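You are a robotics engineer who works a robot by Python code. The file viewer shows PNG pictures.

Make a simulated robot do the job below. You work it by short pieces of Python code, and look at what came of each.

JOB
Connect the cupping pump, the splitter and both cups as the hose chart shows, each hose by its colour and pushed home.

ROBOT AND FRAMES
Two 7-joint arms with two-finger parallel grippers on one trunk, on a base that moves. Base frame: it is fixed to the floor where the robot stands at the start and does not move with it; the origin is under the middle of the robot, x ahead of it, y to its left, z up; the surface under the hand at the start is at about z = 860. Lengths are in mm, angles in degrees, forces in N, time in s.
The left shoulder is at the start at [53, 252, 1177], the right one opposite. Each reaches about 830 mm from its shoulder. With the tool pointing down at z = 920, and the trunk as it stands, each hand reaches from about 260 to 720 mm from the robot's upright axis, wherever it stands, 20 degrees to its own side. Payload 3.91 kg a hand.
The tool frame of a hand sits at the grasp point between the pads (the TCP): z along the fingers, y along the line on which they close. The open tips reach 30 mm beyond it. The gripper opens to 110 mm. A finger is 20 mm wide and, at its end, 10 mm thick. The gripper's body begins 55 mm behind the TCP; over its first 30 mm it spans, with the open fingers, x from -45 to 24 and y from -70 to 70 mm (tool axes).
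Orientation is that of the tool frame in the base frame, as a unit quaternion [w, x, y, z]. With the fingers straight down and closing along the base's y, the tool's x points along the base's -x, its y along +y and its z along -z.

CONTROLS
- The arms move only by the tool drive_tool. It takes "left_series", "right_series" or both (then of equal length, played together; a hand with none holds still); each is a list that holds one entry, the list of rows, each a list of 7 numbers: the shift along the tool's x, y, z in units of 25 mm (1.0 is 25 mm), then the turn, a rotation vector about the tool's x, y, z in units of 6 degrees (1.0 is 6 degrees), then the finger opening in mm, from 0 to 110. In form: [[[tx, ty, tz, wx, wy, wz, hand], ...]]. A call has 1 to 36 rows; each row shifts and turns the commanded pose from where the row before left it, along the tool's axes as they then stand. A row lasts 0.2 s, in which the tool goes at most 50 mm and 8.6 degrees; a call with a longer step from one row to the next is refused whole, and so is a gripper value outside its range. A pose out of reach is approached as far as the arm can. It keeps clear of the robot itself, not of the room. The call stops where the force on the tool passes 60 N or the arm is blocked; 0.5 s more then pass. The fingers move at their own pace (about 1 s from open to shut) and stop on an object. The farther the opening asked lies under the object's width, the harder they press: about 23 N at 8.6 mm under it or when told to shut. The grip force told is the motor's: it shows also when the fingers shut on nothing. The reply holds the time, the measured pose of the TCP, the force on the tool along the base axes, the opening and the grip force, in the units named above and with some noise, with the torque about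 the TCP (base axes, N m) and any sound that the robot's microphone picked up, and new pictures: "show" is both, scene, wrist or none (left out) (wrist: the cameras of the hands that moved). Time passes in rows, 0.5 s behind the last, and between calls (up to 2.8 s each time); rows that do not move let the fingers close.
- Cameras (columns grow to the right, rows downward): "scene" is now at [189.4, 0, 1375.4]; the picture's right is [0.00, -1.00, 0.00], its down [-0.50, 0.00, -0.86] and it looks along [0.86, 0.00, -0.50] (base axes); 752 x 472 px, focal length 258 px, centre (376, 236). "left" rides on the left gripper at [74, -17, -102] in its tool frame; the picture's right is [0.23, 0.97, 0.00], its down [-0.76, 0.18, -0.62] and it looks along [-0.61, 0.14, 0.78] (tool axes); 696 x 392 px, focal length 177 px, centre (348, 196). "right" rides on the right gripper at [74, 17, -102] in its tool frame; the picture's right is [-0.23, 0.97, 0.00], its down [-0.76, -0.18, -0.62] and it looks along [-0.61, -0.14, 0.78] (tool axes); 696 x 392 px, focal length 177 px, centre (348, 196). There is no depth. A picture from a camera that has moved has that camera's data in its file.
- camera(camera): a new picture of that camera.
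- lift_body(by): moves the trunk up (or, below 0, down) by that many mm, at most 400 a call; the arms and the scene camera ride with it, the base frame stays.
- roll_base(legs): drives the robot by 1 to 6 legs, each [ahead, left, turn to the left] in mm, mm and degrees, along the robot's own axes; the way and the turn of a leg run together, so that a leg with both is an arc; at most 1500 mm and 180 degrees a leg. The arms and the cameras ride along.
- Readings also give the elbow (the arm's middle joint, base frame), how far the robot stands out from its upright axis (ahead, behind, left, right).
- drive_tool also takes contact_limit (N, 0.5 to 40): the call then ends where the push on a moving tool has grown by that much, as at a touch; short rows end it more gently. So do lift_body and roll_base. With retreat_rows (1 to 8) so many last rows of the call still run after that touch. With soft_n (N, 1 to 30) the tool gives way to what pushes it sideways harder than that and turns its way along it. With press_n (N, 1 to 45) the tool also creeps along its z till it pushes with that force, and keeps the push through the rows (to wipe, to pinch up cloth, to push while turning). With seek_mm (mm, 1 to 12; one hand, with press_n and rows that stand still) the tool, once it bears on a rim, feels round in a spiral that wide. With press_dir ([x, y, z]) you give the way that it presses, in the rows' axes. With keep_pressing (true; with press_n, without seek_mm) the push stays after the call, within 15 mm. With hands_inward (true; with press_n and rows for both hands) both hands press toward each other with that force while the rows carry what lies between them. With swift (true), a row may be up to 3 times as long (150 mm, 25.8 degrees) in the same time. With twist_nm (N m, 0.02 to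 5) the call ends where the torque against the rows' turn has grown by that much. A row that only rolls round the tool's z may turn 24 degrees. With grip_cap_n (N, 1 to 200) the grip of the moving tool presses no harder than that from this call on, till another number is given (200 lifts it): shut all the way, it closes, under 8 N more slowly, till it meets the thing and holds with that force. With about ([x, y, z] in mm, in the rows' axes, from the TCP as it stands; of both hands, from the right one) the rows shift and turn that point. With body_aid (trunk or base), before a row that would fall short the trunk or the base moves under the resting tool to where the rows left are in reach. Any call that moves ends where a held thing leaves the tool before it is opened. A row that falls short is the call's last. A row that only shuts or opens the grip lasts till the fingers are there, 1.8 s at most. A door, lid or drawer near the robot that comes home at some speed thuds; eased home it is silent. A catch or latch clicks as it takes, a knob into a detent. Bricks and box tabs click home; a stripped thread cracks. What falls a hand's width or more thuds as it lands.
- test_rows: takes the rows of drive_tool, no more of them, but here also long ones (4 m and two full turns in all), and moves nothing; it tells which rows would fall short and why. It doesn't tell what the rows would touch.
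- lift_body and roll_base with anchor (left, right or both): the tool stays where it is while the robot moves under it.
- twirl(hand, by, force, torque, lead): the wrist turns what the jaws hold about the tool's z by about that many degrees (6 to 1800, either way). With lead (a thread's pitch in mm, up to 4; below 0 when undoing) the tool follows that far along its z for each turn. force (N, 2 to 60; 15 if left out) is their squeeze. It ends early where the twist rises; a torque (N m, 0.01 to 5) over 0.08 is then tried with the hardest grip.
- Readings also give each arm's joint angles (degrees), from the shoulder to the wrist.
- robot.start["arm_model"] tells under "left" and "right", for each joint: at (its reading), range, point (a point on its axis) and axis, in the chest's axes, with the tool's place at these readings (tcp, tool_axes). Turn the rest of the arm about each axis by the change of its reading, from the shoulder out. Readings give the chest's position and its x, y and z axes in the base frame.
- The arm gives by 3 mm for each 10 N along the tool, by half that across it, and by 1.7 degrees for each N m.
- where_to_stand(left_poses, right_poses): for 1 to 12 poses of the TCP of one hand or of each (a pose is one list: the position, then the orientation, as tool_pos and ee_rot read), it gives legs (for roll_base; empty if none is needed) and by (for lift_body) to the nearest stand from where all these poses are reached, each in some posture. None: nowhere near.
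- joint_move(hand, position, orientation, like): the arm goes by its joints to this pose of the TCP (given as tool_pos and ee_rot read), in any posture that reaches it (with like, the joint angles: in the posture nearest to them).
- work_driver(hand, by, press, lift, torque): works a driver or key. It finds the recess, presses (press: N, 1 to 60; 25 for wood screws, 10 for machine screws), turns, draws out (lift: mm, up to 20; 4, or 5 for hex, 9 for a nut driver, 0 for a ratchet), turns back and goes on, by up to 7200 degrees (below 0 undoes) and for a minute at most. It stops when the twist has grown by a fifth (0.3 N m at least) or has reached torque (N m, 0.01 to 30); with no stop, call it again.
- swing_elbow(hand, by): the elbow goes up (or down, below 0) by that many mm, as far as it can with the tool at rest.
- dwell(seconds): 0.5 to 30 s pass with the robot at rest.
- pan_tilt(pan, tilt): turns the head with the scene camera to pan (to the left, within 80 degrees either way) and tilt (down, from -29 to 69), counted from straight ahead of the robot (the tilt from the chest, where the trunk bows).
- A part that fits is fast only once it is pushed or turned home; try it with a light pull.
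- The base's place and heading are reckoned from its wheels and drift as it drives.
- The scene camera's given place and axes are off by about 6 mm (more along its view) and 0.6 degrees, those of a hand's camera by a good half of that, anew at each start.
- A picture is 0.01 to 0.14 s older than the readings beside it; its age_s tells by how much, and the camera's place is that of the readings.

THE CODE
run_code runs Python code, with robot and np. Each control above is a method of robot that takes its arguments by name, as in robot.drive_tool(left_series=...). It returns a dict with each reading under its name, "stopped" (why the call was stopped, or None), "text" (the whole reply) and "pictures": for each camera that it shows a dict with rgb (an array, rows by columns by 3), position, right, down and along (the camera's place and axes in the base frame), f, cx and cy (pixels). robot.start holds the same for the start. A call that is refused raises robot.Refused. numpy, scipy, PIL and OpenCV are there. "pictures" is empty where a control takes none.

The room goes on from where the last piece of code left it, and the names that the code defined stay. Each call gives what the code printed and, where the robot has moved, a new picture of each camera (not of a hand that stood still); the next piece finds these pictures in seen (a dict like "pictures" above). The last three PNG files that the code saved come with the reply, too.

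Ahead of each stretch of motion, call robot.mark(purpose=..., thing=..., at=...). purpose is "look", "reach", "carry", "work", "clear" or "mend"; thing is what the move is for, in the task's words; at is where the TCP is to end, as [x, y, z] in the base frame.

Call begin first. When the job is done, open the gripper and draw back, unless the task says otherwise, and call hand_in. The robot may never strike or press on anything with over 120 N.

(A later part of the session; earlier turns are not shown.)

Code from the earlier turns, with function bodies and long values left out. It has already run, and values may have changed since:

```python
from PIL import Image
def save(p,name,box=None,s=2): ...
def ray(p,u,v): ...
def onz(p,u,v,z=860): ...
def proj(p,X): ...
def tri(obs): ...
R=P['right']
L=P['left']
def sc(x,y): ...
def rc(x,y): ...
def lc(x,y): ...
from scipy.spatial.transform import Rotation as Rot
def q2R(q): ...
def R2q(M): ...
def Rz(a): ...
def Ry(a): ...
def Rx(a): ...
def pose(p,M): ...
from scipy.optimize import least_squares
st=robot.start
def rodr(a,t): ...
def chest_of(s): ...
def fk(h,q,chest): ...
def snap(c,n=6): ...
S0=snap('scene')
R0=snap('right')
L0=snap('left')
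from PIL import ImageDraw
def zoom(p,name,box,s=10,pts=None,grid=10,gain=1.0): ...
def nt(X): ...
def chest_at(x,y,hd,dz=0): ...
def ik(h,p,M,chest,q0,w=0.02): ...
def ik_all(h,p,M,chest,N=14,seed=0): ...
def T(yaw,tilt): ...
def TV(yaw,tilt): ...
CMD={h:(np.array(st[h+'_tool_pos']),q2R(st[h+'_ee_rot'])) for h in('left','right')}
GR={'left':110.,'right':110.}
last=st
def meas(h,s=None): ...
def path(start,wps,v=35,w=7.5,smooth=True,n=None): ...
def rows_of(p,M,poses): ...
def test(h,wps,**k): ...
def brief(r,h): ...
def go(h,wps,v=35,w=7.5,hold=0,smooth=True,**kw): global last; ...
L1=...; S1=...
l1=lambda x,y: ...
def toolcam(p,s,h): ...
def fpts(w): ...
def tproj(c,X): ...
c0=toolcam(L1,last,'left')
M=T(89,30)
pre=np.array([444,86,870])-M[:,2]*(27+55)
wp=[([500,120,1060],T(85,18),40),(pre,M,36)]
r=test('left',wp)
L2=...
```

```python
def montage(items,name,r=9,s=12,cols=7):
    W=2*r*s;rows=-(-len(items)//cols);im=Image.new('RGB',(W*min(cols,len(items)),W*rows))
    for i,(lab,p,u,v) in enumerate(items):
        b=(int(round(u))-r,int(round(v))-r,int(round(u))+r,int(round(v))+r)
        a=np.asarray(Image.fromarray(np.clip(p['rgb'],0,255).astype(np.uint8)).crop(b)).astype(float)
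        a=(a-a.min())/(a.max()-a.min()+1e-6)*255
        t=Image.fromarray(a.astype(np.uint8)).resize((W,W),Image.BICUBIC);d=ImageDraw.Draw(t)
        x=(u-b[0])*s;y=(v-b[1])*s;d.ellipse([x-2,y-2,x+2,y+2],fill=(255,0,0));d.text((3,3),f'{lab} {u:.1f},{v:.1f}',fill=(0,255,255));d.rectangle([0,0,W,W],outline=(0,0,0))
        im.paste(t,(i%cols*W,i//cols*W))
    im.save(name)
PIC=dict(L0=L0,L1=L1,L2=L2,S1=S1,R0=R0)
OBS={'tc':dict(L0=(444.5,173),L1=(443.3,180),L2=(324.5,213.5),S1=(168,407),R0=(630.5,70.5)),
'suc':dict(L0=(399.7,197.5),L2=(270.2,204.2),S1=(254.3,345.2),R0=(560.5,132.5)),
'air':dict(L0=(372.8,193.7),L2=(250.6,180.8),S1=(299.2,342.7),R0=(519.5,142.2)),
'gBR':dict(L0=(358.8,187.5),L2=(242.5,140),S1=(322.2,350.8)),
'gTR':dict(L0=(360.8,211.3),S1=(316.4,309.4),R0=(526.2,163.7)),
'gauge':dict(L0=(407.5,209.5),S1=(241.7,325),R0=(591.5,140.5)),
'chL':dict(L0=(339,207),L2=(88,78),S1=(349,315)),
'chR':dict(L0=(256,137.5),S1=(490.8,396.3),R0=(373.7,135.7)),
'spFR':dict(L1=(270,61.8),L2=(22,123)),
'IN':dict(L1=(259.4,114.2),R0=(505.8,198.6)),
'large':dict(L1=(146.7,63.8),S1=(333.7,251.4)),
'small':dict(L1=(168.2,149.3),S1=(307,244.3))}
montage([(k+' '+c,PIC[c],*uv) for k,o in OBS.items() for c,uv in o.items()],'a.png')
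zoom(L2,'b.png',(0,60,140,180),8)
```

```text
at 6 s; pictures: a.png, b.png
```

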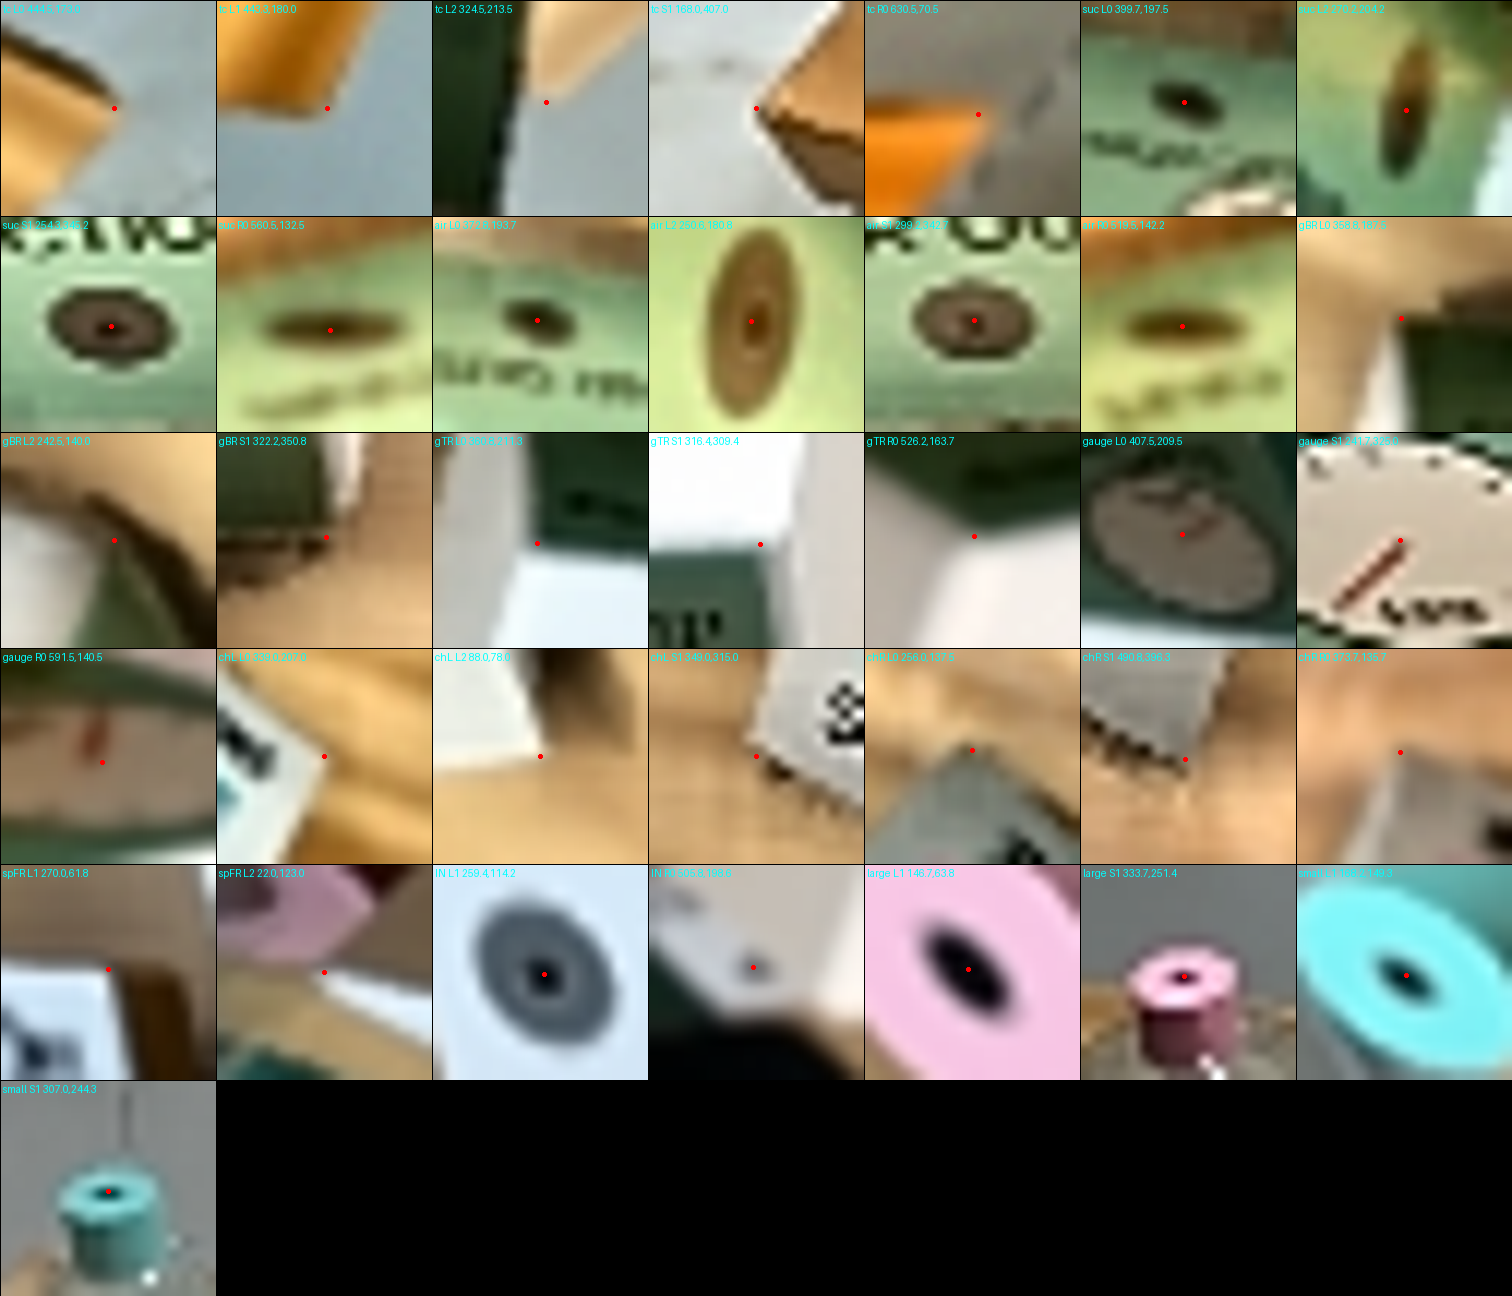

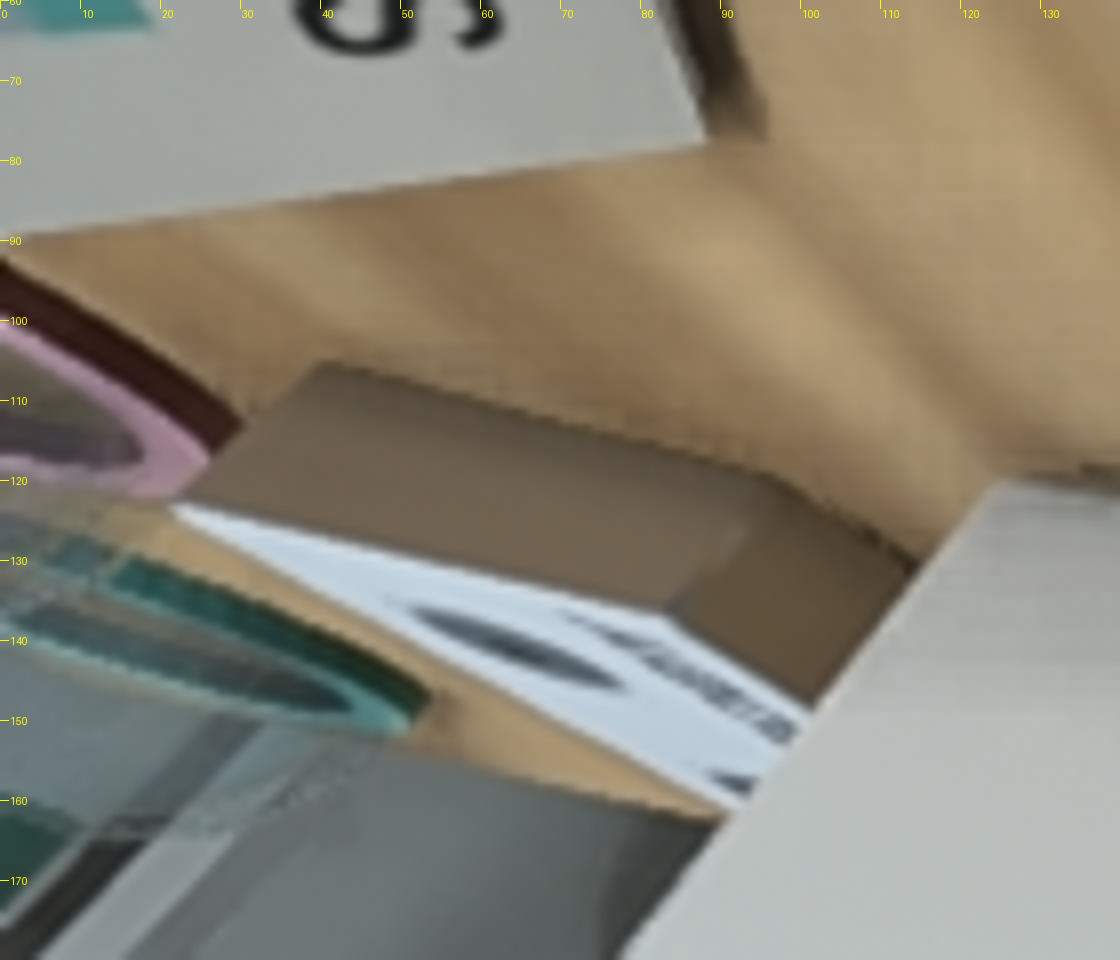

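```python
OBS={'tc':dict(L0=(445.2,172.8),L1=(443,181),L2=(324.0,213.9),S1=(168,407),R0=(632,69.6)),
'suc':dict(L0=(399.9,197.7),L2=(270.3,204.2),S1=(254.3,345.2),R0=(560.6,132.4)),
'air':dict(L0=(372.9,193.8),L2=(250.8,181.0),S1=(299.2,342.7),R0=(519.7,142.3)),
'gBR':dict(L0=(358.6,187.3),L2=(242.6,139.8),S1=(322.4,350.8)),
'gTR':dict(L0=(360.4,211.8),S1=(316.4,309.6),R0=(526.3,164)),
'chL':dict(L0=(339.3,207.1),L2=(88.5,77.7),S1=(348.2,314.3)),
'chR':dict(L0=(256,137.1),S1=(491.3,397.3),R0=(373.9,135.4)),
'spBR':dict(L1=(233.2,60.0),L2=(21,122.6),S1=(330,279.5)),
'spFR':dict(L1=(270,61.8),L2=(83,137)),
'BODY':dict(L1=(250.9,80.3),L2=(64.6,141.4)),
'IN':dict(L1=(259.4,114.4),R0=(505.9,198.6)),
'large':dict(L1=(146.6,63.9),S1=(333.7,251.4)),
'small':dict(L1=(168.2,149.5),S1=(307,244.4))}
CR0=np.mean([toolcam(p,p['st'],'left')[1] for p in(L0,L1,L2)],0);CR0=Rot.from_matrix(CR0).as_matrix();CP0=np.array([74,-17.3,-101.6])
FING=[(110,-1,10,282.2,144.6),(110,-1,-10,282.3,166.5),(110,1,10,419.6,173.3),(110,1,-10,409.3,191),(40.1,-1,10,328.7,154.2),(40.1,1,10,379.6,165),(40.1,1,-10,372.6,184.3),(37.1,-1,10,330.6,154.5),(37.1,1,10,378,164.6),(37.1,1,-10,371,184)]
def cR(p): return Rot.from_matrix(np.array([p['right'],p['down'],p['along']]).T).as_matrix()
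def corr(p,c):
    q=dict(p);M=cR(p);q['position']=p['position']+M@c[:3];M=M@Rot.from_rotvec(np.radians(c[3:6])).as_matrix()
    q['right'],q['down'],q['along']=M.T;return q
def bundle(OBS,PIC,verbose=True):
    keys=list(OBS);X0=[tri([(PIC[c],*uv) for c,uv in OBS[k].items()])[0] for k in keys]
    def f(x):
        C=dict(L=x[:6],S=x[6:12],R=x[12:18]);pp={c:corr(p,C[c[0]]) for c,p in PIC.items()};res=[]
        for i,k in enumerate(keys):
            for c,uv in OBS[k].items(): res+=list((proj(pp[c],x[21+3*i:24+3*i])-uv)/.35)
        cam=(CP0+CR0@x[:3],CR0@Rot.from_rotvec(np.radians(x[3:6])).as_matrix())
        for w,s,xx,u,v in FING: res+=list((tproj(cam,np.array([xx*(1+x[20]/10),s*(w/2+x[18]),30+x[19]]))-[u,v])/.4)
        return np.r_[res,x[:3]/3,x[3:6]/.4,x[6:9]/6,x[9:12]/.6,x[12:15]/3,x[15:18]/.4,x[18]/1.5,x[19]/1,x[20]/.5]
    s=least_squares(f,np.r_[np.zeros(21),np.ravel(X0)],loss='soft_l1');x=s.x
    sd=np.sqrt(np.diag(np.linalg.inv(s.jac.T@s.jac)))
    if verbose:
        print('L',x[:6],sd[:6],'\nS',x[6:12],'\nR',x[12:18],'fing',x[18:21],'rms',np.sqrt(np.mean(s.fun**2)),abs(s.fun).max())
        for i,k in enumerate(keys): print(k,x[21+3*i:24+3*i],sd[21+3*i:24+3*i])
    return dict(L=x[:6],S=x[6:12],R=x[12:18]),{k:x[21+3*i:24+3*i] for i,k in enumerate(keys)}
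CAL,PT=bundle(OBS,PIC)
l2=corr(L2,CAL['L']);s1=corr(S1,CAL['S'])
print('spl bottom z',[ (z,proj(l2,[*PT['spBR'][:2],z])) for z in (858,860,862,864)])
print('rear',tri([(l2,349.2,137.3),(s1,335.6,405.8)]),'front',tri([(l2,343.4,152.5),(s1,321.4,405.2)]))
zoom(L2,'a.png',(325,115,375,165),16);zoom(S1,'b.png',(310,392,360,420),20)
```

```text
L [-3.71  0.75  4.13  0.55  0.23  0.16] [0.29 0.59 0.74 0.11 0.09 0.13] 
S [-0.27 -0.91  3.36  0.39 -0.24  0.4 ] 
R [ 2.67  0.18  5.31  0.   -0.09 -0.07] fing [ 0.97 -0.24 -0.39] rms 0.7759593456817451 3.9014753701346603
tc [451.63 391.97 861.53] [0.78 1.05 1.25]
suc [557.93 266.03 895.37] [0.78 1.34 1.13]
air [563.46 170.81 894.96] [0.74 1.24 0.99]
gBR [567.87 124.35 863.53] [0.89 1.37 1.17]
gTR [568.61 122.66 989.35] [1.91 1.49 2.18]
chL [674.92  75.81 865.08] [2.12 1.48 1.43]
chR [ 464.56 -212.95  865.21] [2.51 2.11 5.28]
spBR [786.16 139.07 886.46] [0.71 0.67 1.08]
spFR [738.36 146.71 886.31] [0.58 0.61 1.03]
BODY [772.72 163.42 888.07] [0.68 0.65 1.12]
IN [784.12 209.32 879.49] [1.73 0.94 3.4 ]
large [857.07 133.5  939.29] [3.28 0.74 3.69]
small [923.04 232.54 924.59] [7.66 2.2  6.89]
spl bottom z [(858, array([ 41.72, 103.17])), (860, array([ 40.33, 104.46])), (862, array([ 38.92, 105.77])), (864, array([ 37.51, 107.09]))]
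rear (array([448.33,  77.95, 867.48]), [array([-1. ,  0.6]), array([0.3, 0.7])]) front (array([449.72, 104.48, 867.63]), [array([-0.6,  0.3]), array([0.1, 0.5])])
at 6 s; pictures: a.png, b.png
```

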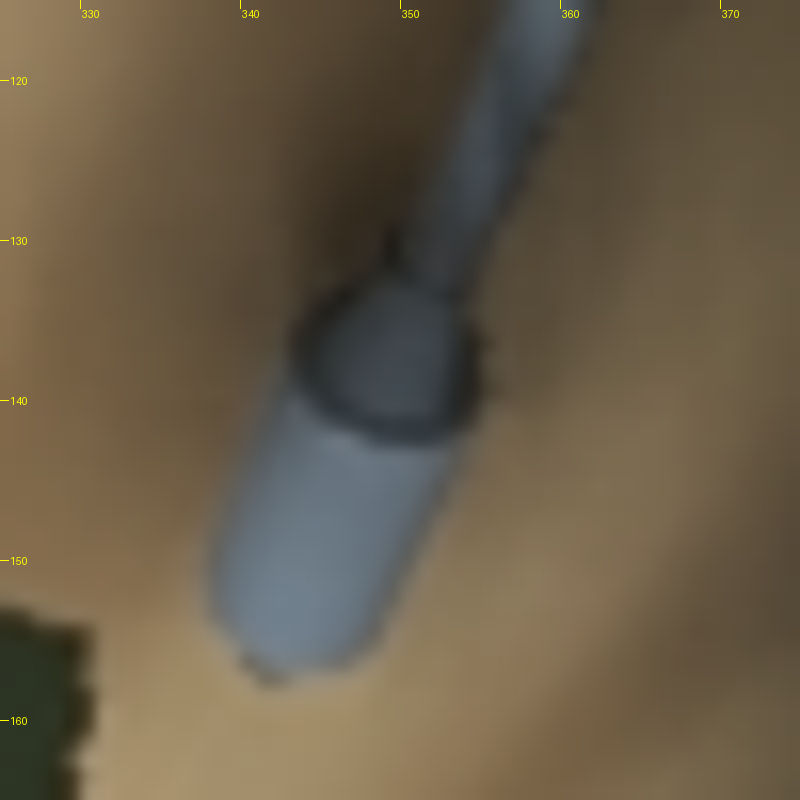

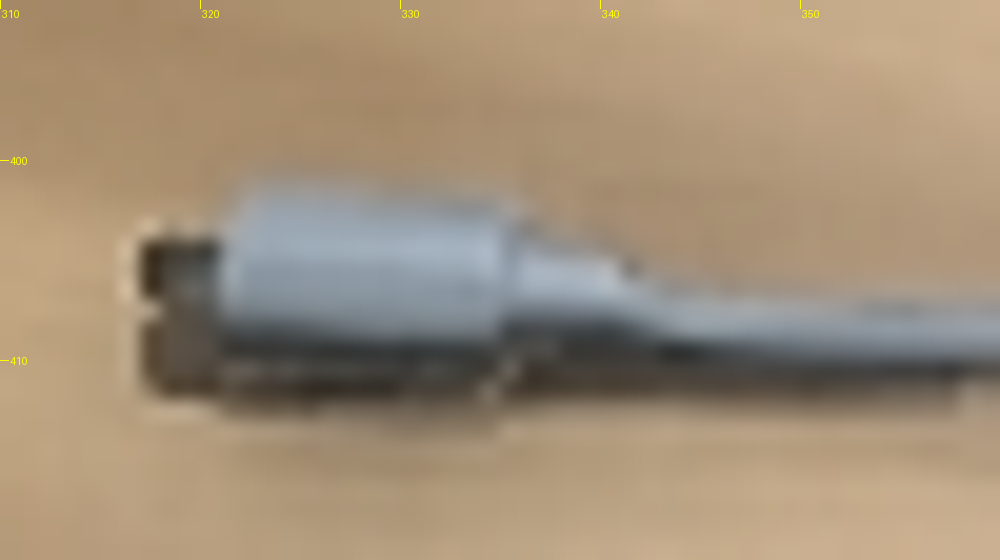

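```python
CAMP=CP0+CR0@CAL['L'][:3];CAMR=CR0@Rot.from_rotvec(np.radians(CAL['L'][3:])).as_matrix()
def tool_from(p):
    M=cR(p)@CR0.T;return p['position']-M@CP0,M
print(tool_from(L2)[0],CMD['left'][0])
a=onz(l2,349.2,137.5,867.3);b=onz(l2,343.5,152.3,867.3);d=(b-a)/np.linalg.norm(b-a);yaw=np.degrees(np.arctan2(d[1],d[0]));print(a,b,yaw)
M=T(yaw,30);g=(a+b)/2-d*1.0;tcp=g-M[:,2]*29
print(tcp,'lowest',(tcp+M@np.array([10,0,30]))[2])
robot.mark(purpose='reach',thing='grey hose, pump end',at=list(tcp))
go('left',[(tcp+[0,0,12]-d*4,M,34)])
r=go('left',[(tcp,M,30)],v=5,contact_limit=4)
L3=snap('left');L3['st']=last;print(tool_from(L3)[0])
l3=corr(L3,CAL['L'])
def circ(c,ax,r,n=16):
    ax=ax/np.linalg.norm(ax);u=np.cross(ax,[.3,.5,.8]);u/=np.linalg.norm(u);v=np.cross(ax,u)
    return [c+r*(u*np.cos(t)+v*np.sin(t)) for t in np.linspace(0,2*np.pi,n,endpoint=False)]
zoom(L3,'a.png',(315,130,395,210),12,[proj(l3,X) for X in circ(a,d,6.8)+circ(b,d,6.8)],gain=1.4)
```

```text
[443.41  44.36 941.06] [443.28  45.01 941.01]
[447.43  77.28 867.3 ] [449.04 103.64 867.3 ] 86.51117089220291
[447.29  74.99 892.41] lowest 861.4339745962155
t 6.8 stop None | left [445.6, 71.3, 904.1] [0.188, -0.661, 0.704, 0.179] F [-0.3, 0.5, 0.0] M [-0.06, 0.0, -0.02] w 34.0 0.1 q [119.6, 3.8, -117.4, 91.9, -87.3, 92.8, -7.8] elb [385.4, 249.1, 1205.1]
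{"left joints allow a turn about the tool's z of": [160.0, -180.0]}
t 8.0 stop None | left [445.8, 75.2, 890.0] [0.187, -0.662, 0.703, 0.179] F [-0.4, -1.0, -0.3] M [0.01, -0.01, 0.0] w 31.0 0.1 q [118.3, 4.0, -118.3, 91.4, -88.4, 91.9, -7.8] elb [387.8, 250.7, 1196.7]
{"left joints allow a turn about the tool's z of": [160.0, -180.0]}
[448.25  74.73 892.08]
at 8 s; pictures: scene, left, a.png
```

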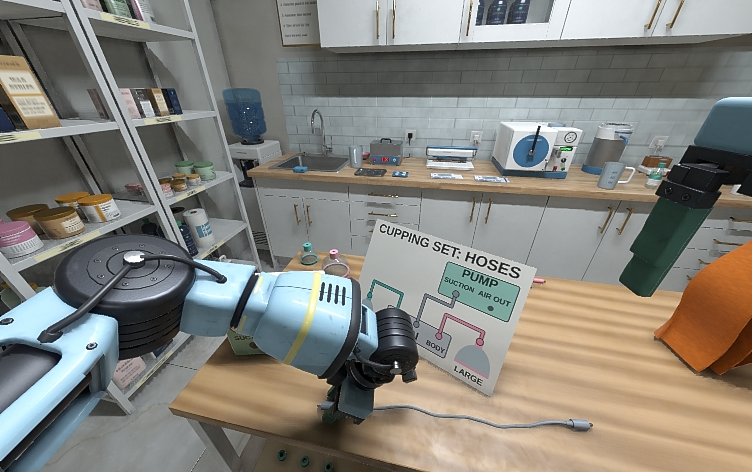

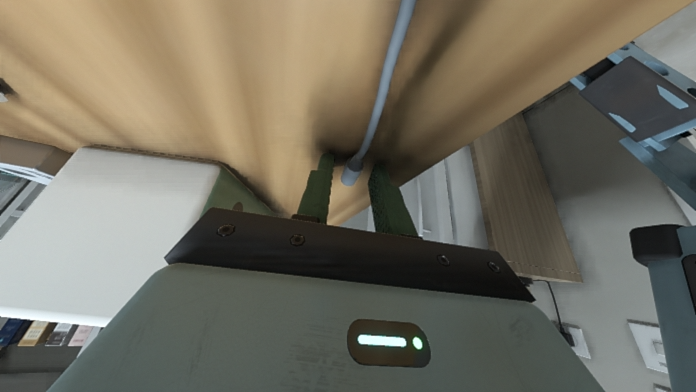

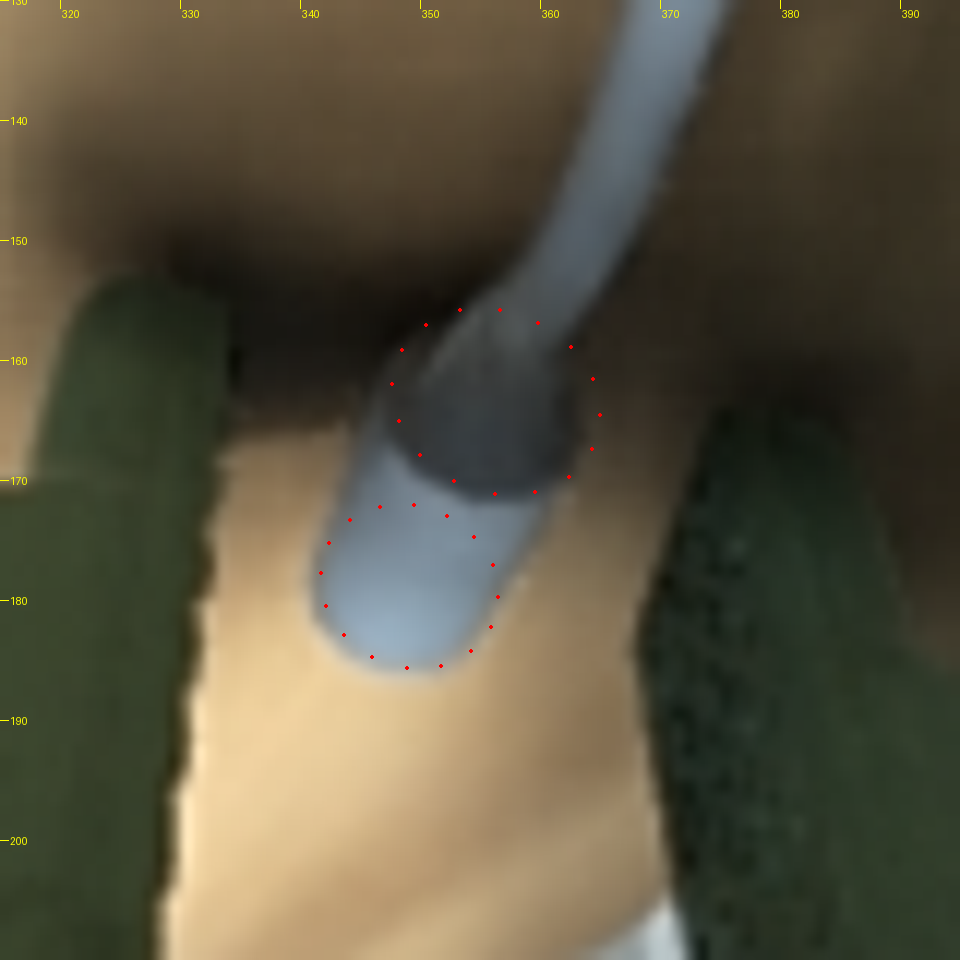

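```python
def grip(h,w,**kw):
    global last
    last=robot.drive_tool(**{h+'_series':[[[0,0,0,0,0,0,w]]]},**kw);GR[h]=w;brief(last,h);return last
def look(c='left'):
    p=snap(c);p['st']=last;return p
r=grip('left',0)
L4=look()
ims=[zoom(L4,None,(315,130,395,210),9,gain=1.4)]
if 8<r['left_gripper_width']<16:
    M2=T(3.3,30);ax=Rz(3.3)[:,0]
    tgt=PT['suc']-ax*(14+30)-M2[:,2]*29
    robot.mark(purpose='carry',thing='grey hose to pump SUCTION',at=list(tgt))
    go('left',[(tcp+[0,15,40],T(82,30),0),([470,215,930],T(25,30),0),(tgt,M2,0)])
    L5=look();l5=corr(L5,CAL['L']);print(tool_from(L5)[0],tgt)
    zoom(L5,'a.png',(305,130,395,220),12,[proj(l5,PT['suc'])],gain=1.4)
ims[0].save('b.png')
```

```text
t 8.5 stop None | left [445.8, 75.1, 890.0] [0.187, -0.663, 0.703, 0.179] F [0.0, -0.1, 0.3] M [-0.01, 0.02, 0.0] w 12.8 23.5 q [118.4, 3.9, -118.3, 91.5, -88.4, 91.9, -7.8] elb [387.8, 250.7, 1196.7]
{'left_mean force': [0.08, 0.25, 0.06], 'right_mean force': [0.27, -0.35, 0.44], "left joints allow a turn about the tool's z of": [160.0, -180.0]}
t 11.6 stop None | left [499.4, 262.4, 919.7] [0.261, -0.027, 0.965, 0.007] F [0.8, 0.7, -0.7] M [0.01, 0.01, -0.01] w 12.8 22.5 q [125.3, 53.6, -123.1, 122.0, -129.0, 60.4, -94.2] elb [269.1, 505.9, 1208.3]
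{"left joints allow a turn about the tool's z of": [90.0, -320.0]}
[500.17 261.23 921.48] [499.52 262.66 920.49]
at 12 s; pictures: scene, left, a.png, b.png
```

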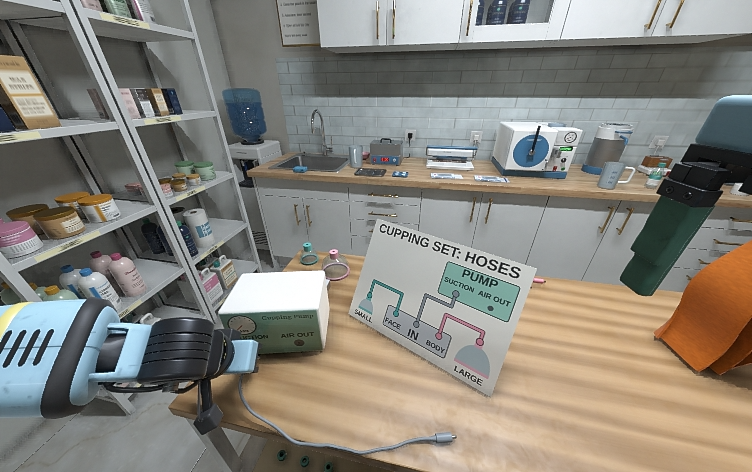

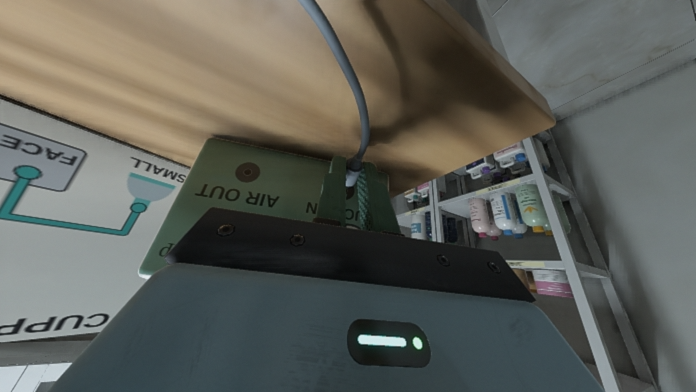

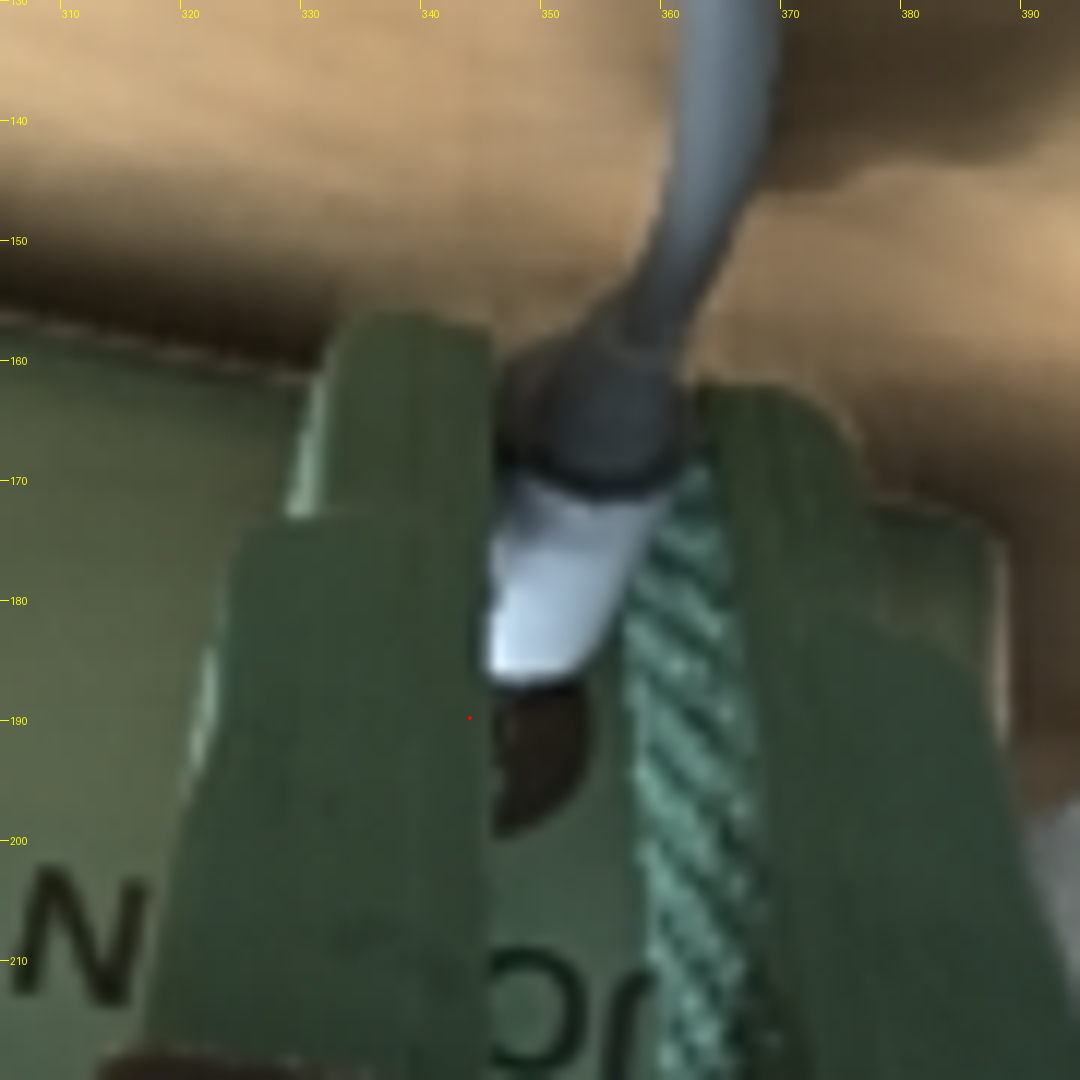

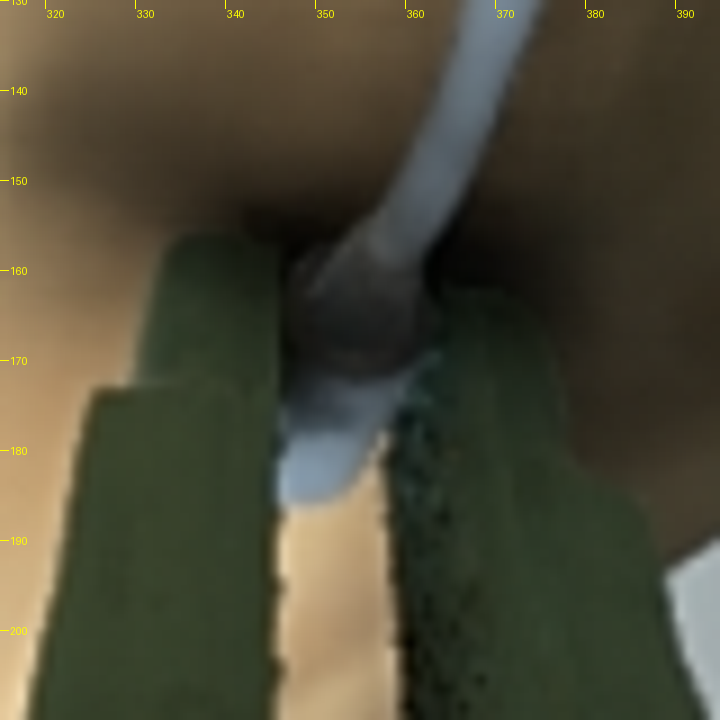

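```python
from scipy.ndimage import map_coordinates,gaussian_filter
from scipy.optimize import minimize
def samp(img,uv): uv=np.array(uv);return map_coordinates(img,[uv[:,1]-.5,uv[:,0]-.5],order=1,mode='nearest')
def fit_ring(p,c,ax,r,fitr=True,mask=None,dr=.9):
    img=gaussian_filter(np.asarray(p['rgb'],float).mean(2),.5);ax=np.array(ax,float)
    u=np.cross(ax,[.3,.5,.8]);u/=np.linalg.norm(u);v=np.cross(ax,u)
    m=np.ones(60,bool) if mask is None else np.array([mask(*proj(p,X)) for X in circ(c,ax,r,60)])
    def f(x):
        cc=c+x[0]*u+x[1]*v;rr=r+(x[2] if fitr else 0)
        o=samp(img,[proj(p,X) for X in circ(cc,ax,rr+dr,60)]);i=samp(img,[proj(p,X) for X in circ(cc,ax,rr-dr,60)])
        return -np.abs(o-i)[m].mean()
    s=minimize(f,np.zeros(3),method='Nelder-Mead',options=dict(initial_simplex=np.r_[np.zeros((1,3)),np.eye(3)*.8]))
    return c+s.x[0]*u+s.x[1]*v,r+(s.x[2] if fitr else 0),-s.fun
ca,ra,_=fit_ring(l5,PT['air'],ax,10);print(ca,ra,PT['air'])
cs,_,_=fit_ring(l5,PT['suc'],ax,ra,False,lambda u,v:u>347 and v>188.5);print(cs,PT['suc'])
PIC['L5']=L5
new={'air':tuple(proj(l5,ca)),'suc':tuple(proj(l5,cs)),'gBR':tuple(proj(l5,PT['gBR'])),'gTR':tuple(proj(l5,PT['gTR'])),'tc':tuple(proj(l5,PT['tc']))}
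montage([(k,L5,*uv) for k,uv in new.items()],'a.png',r=14,s=10)
tp,tM=tool_from(L4);l4=corr(L4,CAL['L'])
print('plug in tool',tM.T@(onz(l4,354.6,164,867.3)-tp),tM.T@(onz(l4,348.5,179.3,867.3)-tp))
zoom(L5,'b.png',(305,130,395,220),10,[tproj((CAMP,CAMR),X) for s in(-12,14) for X in circ(np.array([0,0,29])+s*np.array([-.866,0,.5]),np.array([-.866,0,.5]),6.8)]+[proj(l5,X) for X in circ(cs,ax,ra,24)],gain=1.6)
```

```text
[563.47 170.51 895.52] 10.930780401852502 [563.46 170.81 894.96]
[557.91 266.23 895.61] [557.93 266.03 895.37]
plug in tool [ 9.09 -0.23 23.36] [-13.6    0.38  36.55]
at 12 s; pictures: a.png, b.png
```

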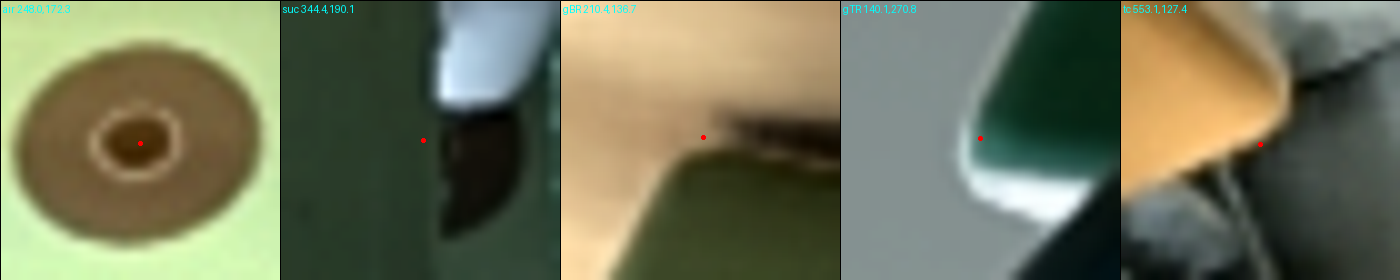

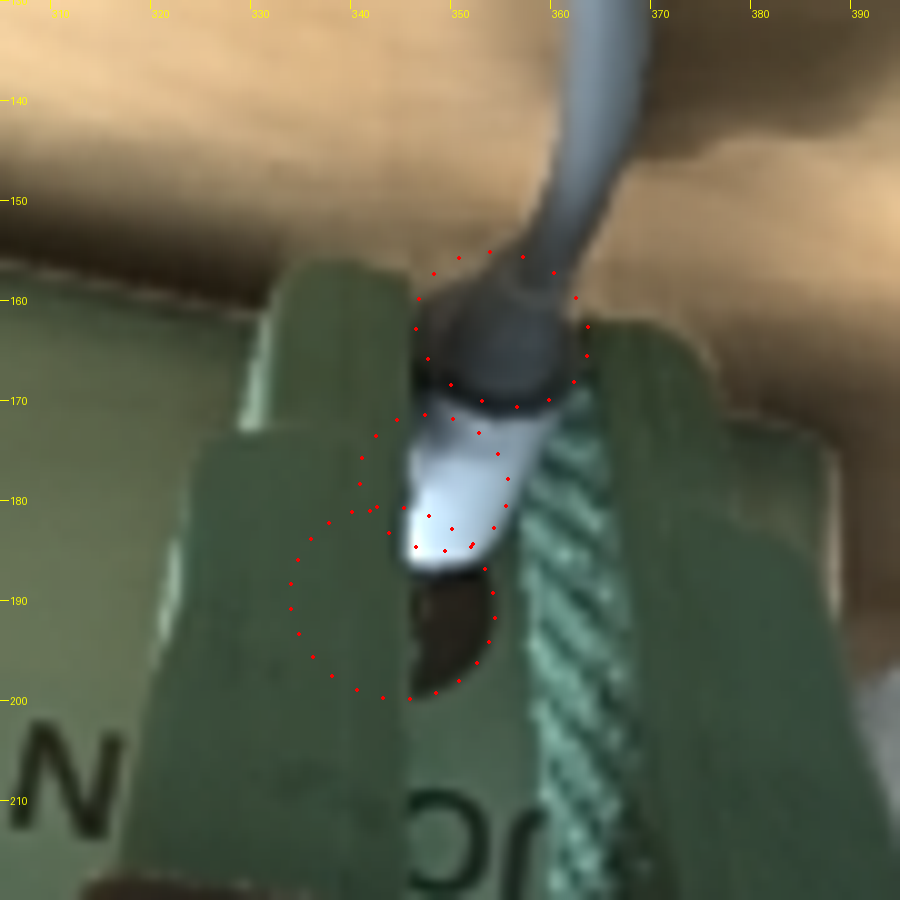

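```python
PF=np.array([-14,0.3,36.3])
def plugpos(p): tp,tM=tool_from(p);return tp+tM@PF
def shift(h,dv,**k): return go(h,[(CMD[h][0]+dv,CMD[h][1],GR[h])],**k)
def cam1(): return robot.camera(camera='left')['pictures']['left']
robot.mark(purpose='work',thing='push grey hose into pump SUCTION',at=list(cs-M2@PF))
shift('left',cs-ax*13-plugpos(L5),v=10)
e=cs-plugpos(cam1());print('err',Rz(3.3).T@e)
lat=e-ax*(e@ax);p0=CMD['left'][0]
r=go('left',[(p0+lat+ax*3,M2,0),(p0+e+ax*1,M2,0)],v=2,contact_limit=8)
print(r['text'])
L6=look();l6=corr(L6,CAL['L']);print('err',Rz(3.3).T@(cs-plugpos(L6)));print(fit_ring(l6,ca,ax,ra))
zoom(L6,'a.png',(200,110,420,240),6,[proj(l6,X) for X in circ(cs,ax,ra,24)+circ(ca,ax,ra,24)],gain=1.6)
```

```text
t 12.5 stop None | left [512.8, 264.1, 919.6] [0.259, -0.029, 0.965, 0.008] F [-0.2, 0.5, 0.5] M [-0.01, 0.03, 0.02] w 12.8 22.9 q [124.9, 52.6, -122.7, 118.8, -127.5, 59.0, -96.1] elb [273.1, 499.2, 1208.7]
{"left joints allow a turn about the tool's z of": [90.0, -330.0]}
err [12.98 -1.33  1.9 ]
t 15.0 stop stopped in row 9 (left hand): the force on the tool changed by as much as was asked; the commanded pose now lies on the row's line, as far along as the tool got | left [522.8, 264.2, 918.8] [0.253, -0.029, 0.967, 0.011] F [-1.5, 1.2, 0.0] M [-0.01, 0.05, 0.04] w 12.7 23.1 q [124.8, 51.4, -122.2, 116.4, -125.4, 58.5, -97.9] elb [278.2, 498.3, 1207.6]
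{"left joints allow a turn about the tool's z of": [80.0, -290.0], 'stopped in row 9 (left hand)': "the force on the tool changed by as much as was asked; the commanded pose now lies on the row's line, as far along as the tool got"}
t: 15.0
left_tool_pos: [522.8, 264.2, 918.8]
left_ee_rot: [0.253, -0.029, 0.967, 0.011]
left_wrist_force: [-1.5, 1.2, 0.0]
left_moment: [-0.01, 0.05, 0.04]
left_gripper_width: 12.7
left_grip_force: 23.1
left_joint angles: [124.8, 51.4, -122.2, 116.4, -125.4, 58.5, -97.9]
left_elbow: [278.2, 498.3, 1207.6]
right_tool_pos: [344.3, -261.1, 1269.7]
right_ee_rot: [0.0, 0.001, 1.0, 0.0]
right_wrist_force: [0.2, 0.3, 0.5]
right_moment: [-0.01, -0.01, 0.0]
right_gripper_width: 109.9
right_grip_force: 0.0
right_joint angles: [6.7, 132.2, 51.4, 112.4, 138.5, -96.3, 50.7]
right_elbow: [136.4, -483.2, 1402.5]
left joints allow a turn about the tool's z of: [80.0, -290.0]
trunk travel left (down, up): [-436.0, 78.0]
robot x, y, heading: [-3.9, 0.9, 0.1]
stands out: [548.0, 280.0, 573.0, 562.0]
chest position: [34.7, 0.8, 1184.9]
chest axes: [[0.9233, -0.0001, -0.384], [0.0001, 1.0, -0.0001], [0.384, 0.0, 0.9233]]
head pan, tilt: [0.0, 30.3]
stopped in row 9 (left hand): the force on the tool changed by as much as was asked; the commanded pose now lies on the row's line, as far along as the tool got
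err [ 2.56 -2.04  0.  ]
(array([563.31, 173.26, 895.99]), np.float64(10.801895731227079), np.float64(27.05675442675669))
at 15 s; pictures: scene, left, a.png
```

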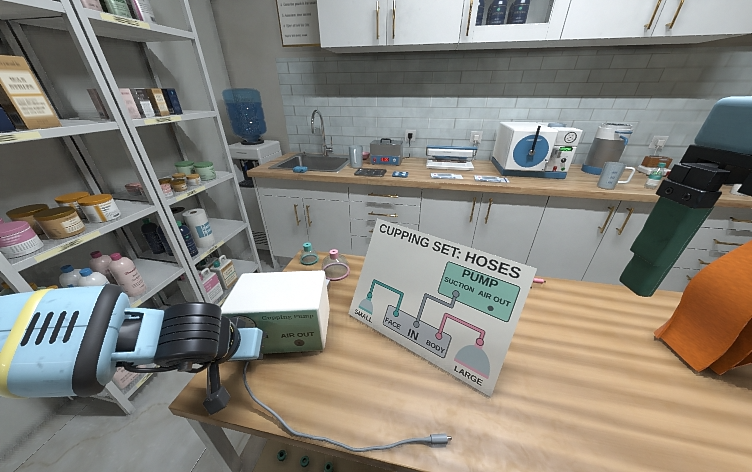

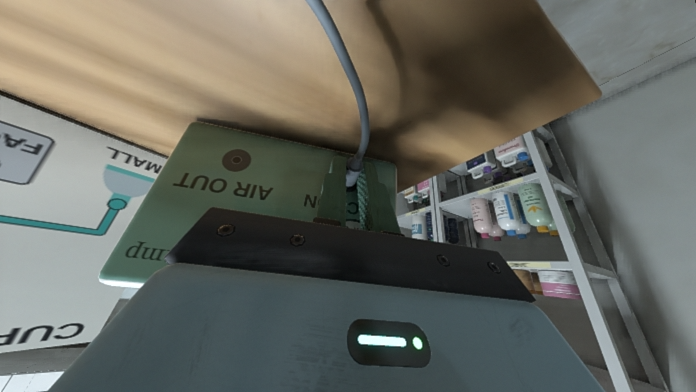

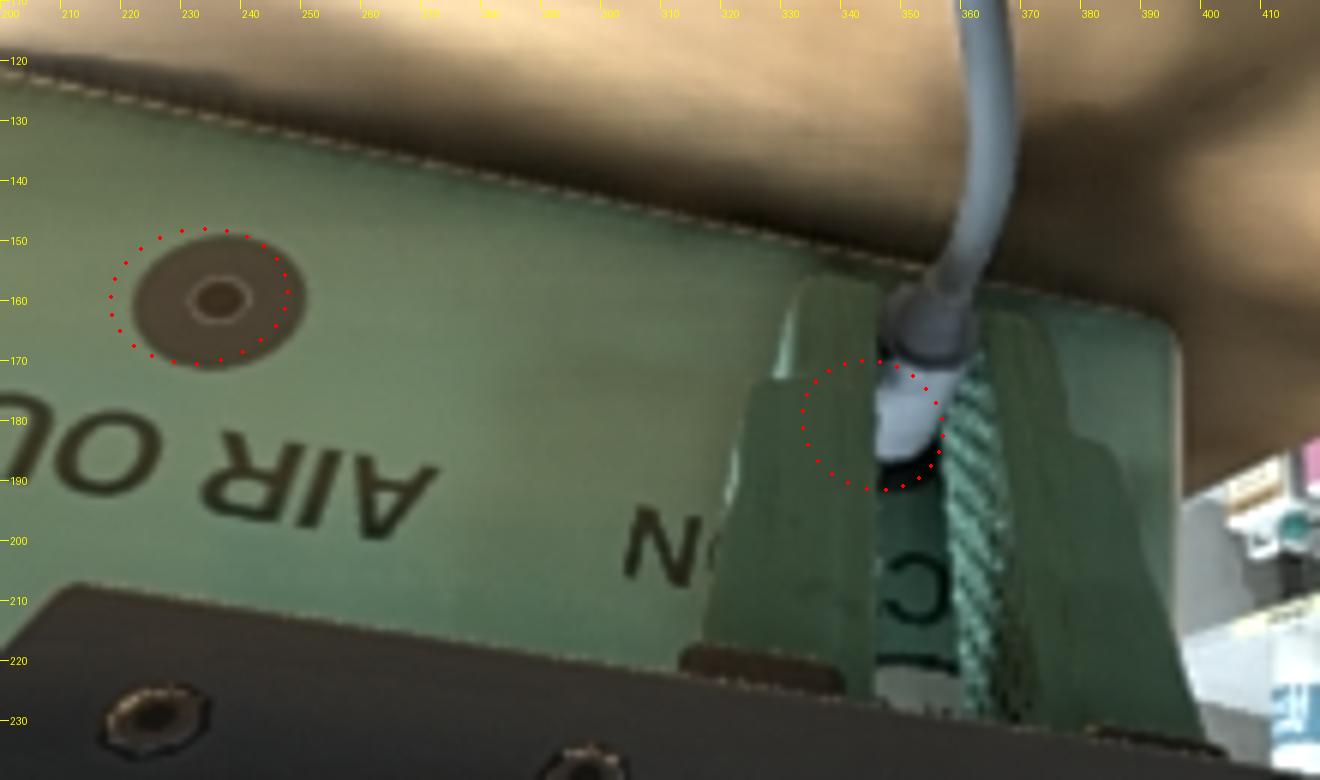

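```python
s1=corr(S1,CAL['S'])
print('pump before',fit_ring(s1,ca,ax,ra,False,dr=1.8)[0],fit_ring(corr(snap('scene'),CAL['S']),ca,ax,ra,False,dr=1.8)[0])
def press(h,dirw,N,n=6,**kw):
    global last
    d=CMD[h][1].T@np.array(dirw,float)
    last=robot.drive_tool(**{h+'_series':[[[0,0,0,0,0,0,GR[h]]]*n]},press_n=N,press_dir=[float(x) for x in d],**kw);brief(last,h);CMD[h]=meas(h);return last
def fkp(h='left'): return fk(h,last[h+'_joint angles'],chest_of(last))[0]
print(fkp())
r=press('left',ax,14,7)
print(fkp())
L7=look();l7=corr(L7,CAL['L']);print('err',Rz(3.3).T@(cs-plugpos(L7)));print(fit_ring(l7,ca+[0,1.5,0],ax,ra))
print('pump after',fit_ring(corr(snap('scene'),CAL['S']),ca,ax,ra,False,dr=1.8)[0])
zoom(L7,'a.png',(200,110,420,240),6,[proj(l7,X) for X in circ(cs,ax,ra,24)+circ(ca,ax,ra,24)],gain=1.6)
zoom(snap('right'),'b.png',(500,95,600,165),12,gain=1.3)
```

```text
pump before [563.48 170.46 895.61] [563.48 170.46 895.62]
[524.5  265.13 919.98]
t 16.7 stop None | left [528.8, 265.1, 919.1] [0.25, -0.03, 0.968, 0.01] F [-13.2, 1.1, 0.9] M [0.06, 0.23, 0.05] w 12.4 23.0 q [124.7, 50.8, -121.9, 114.7, -123.8, 58.1, -99.3] elb [283.7, 495.3, 1210.5]
{'left_mean force': [-8.74, 0.36, 0.5], 'right_mean force': [0.17, -0.04, 0.09], "left joints allow a turn about the tool's z of": [80.0, -290.0], 'heard': 'snap'}
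[529.25 265.65 920.11]
err [-1.35 -0.66  0.43]
(array([563.49, 171.62, 895.51]), np.float64(10.860016309819343), np.float64(26.56685575667296))
pump after [563.47 170.53 895.52]
at 17 s; pictures: scene, left, a.png, b.png
```

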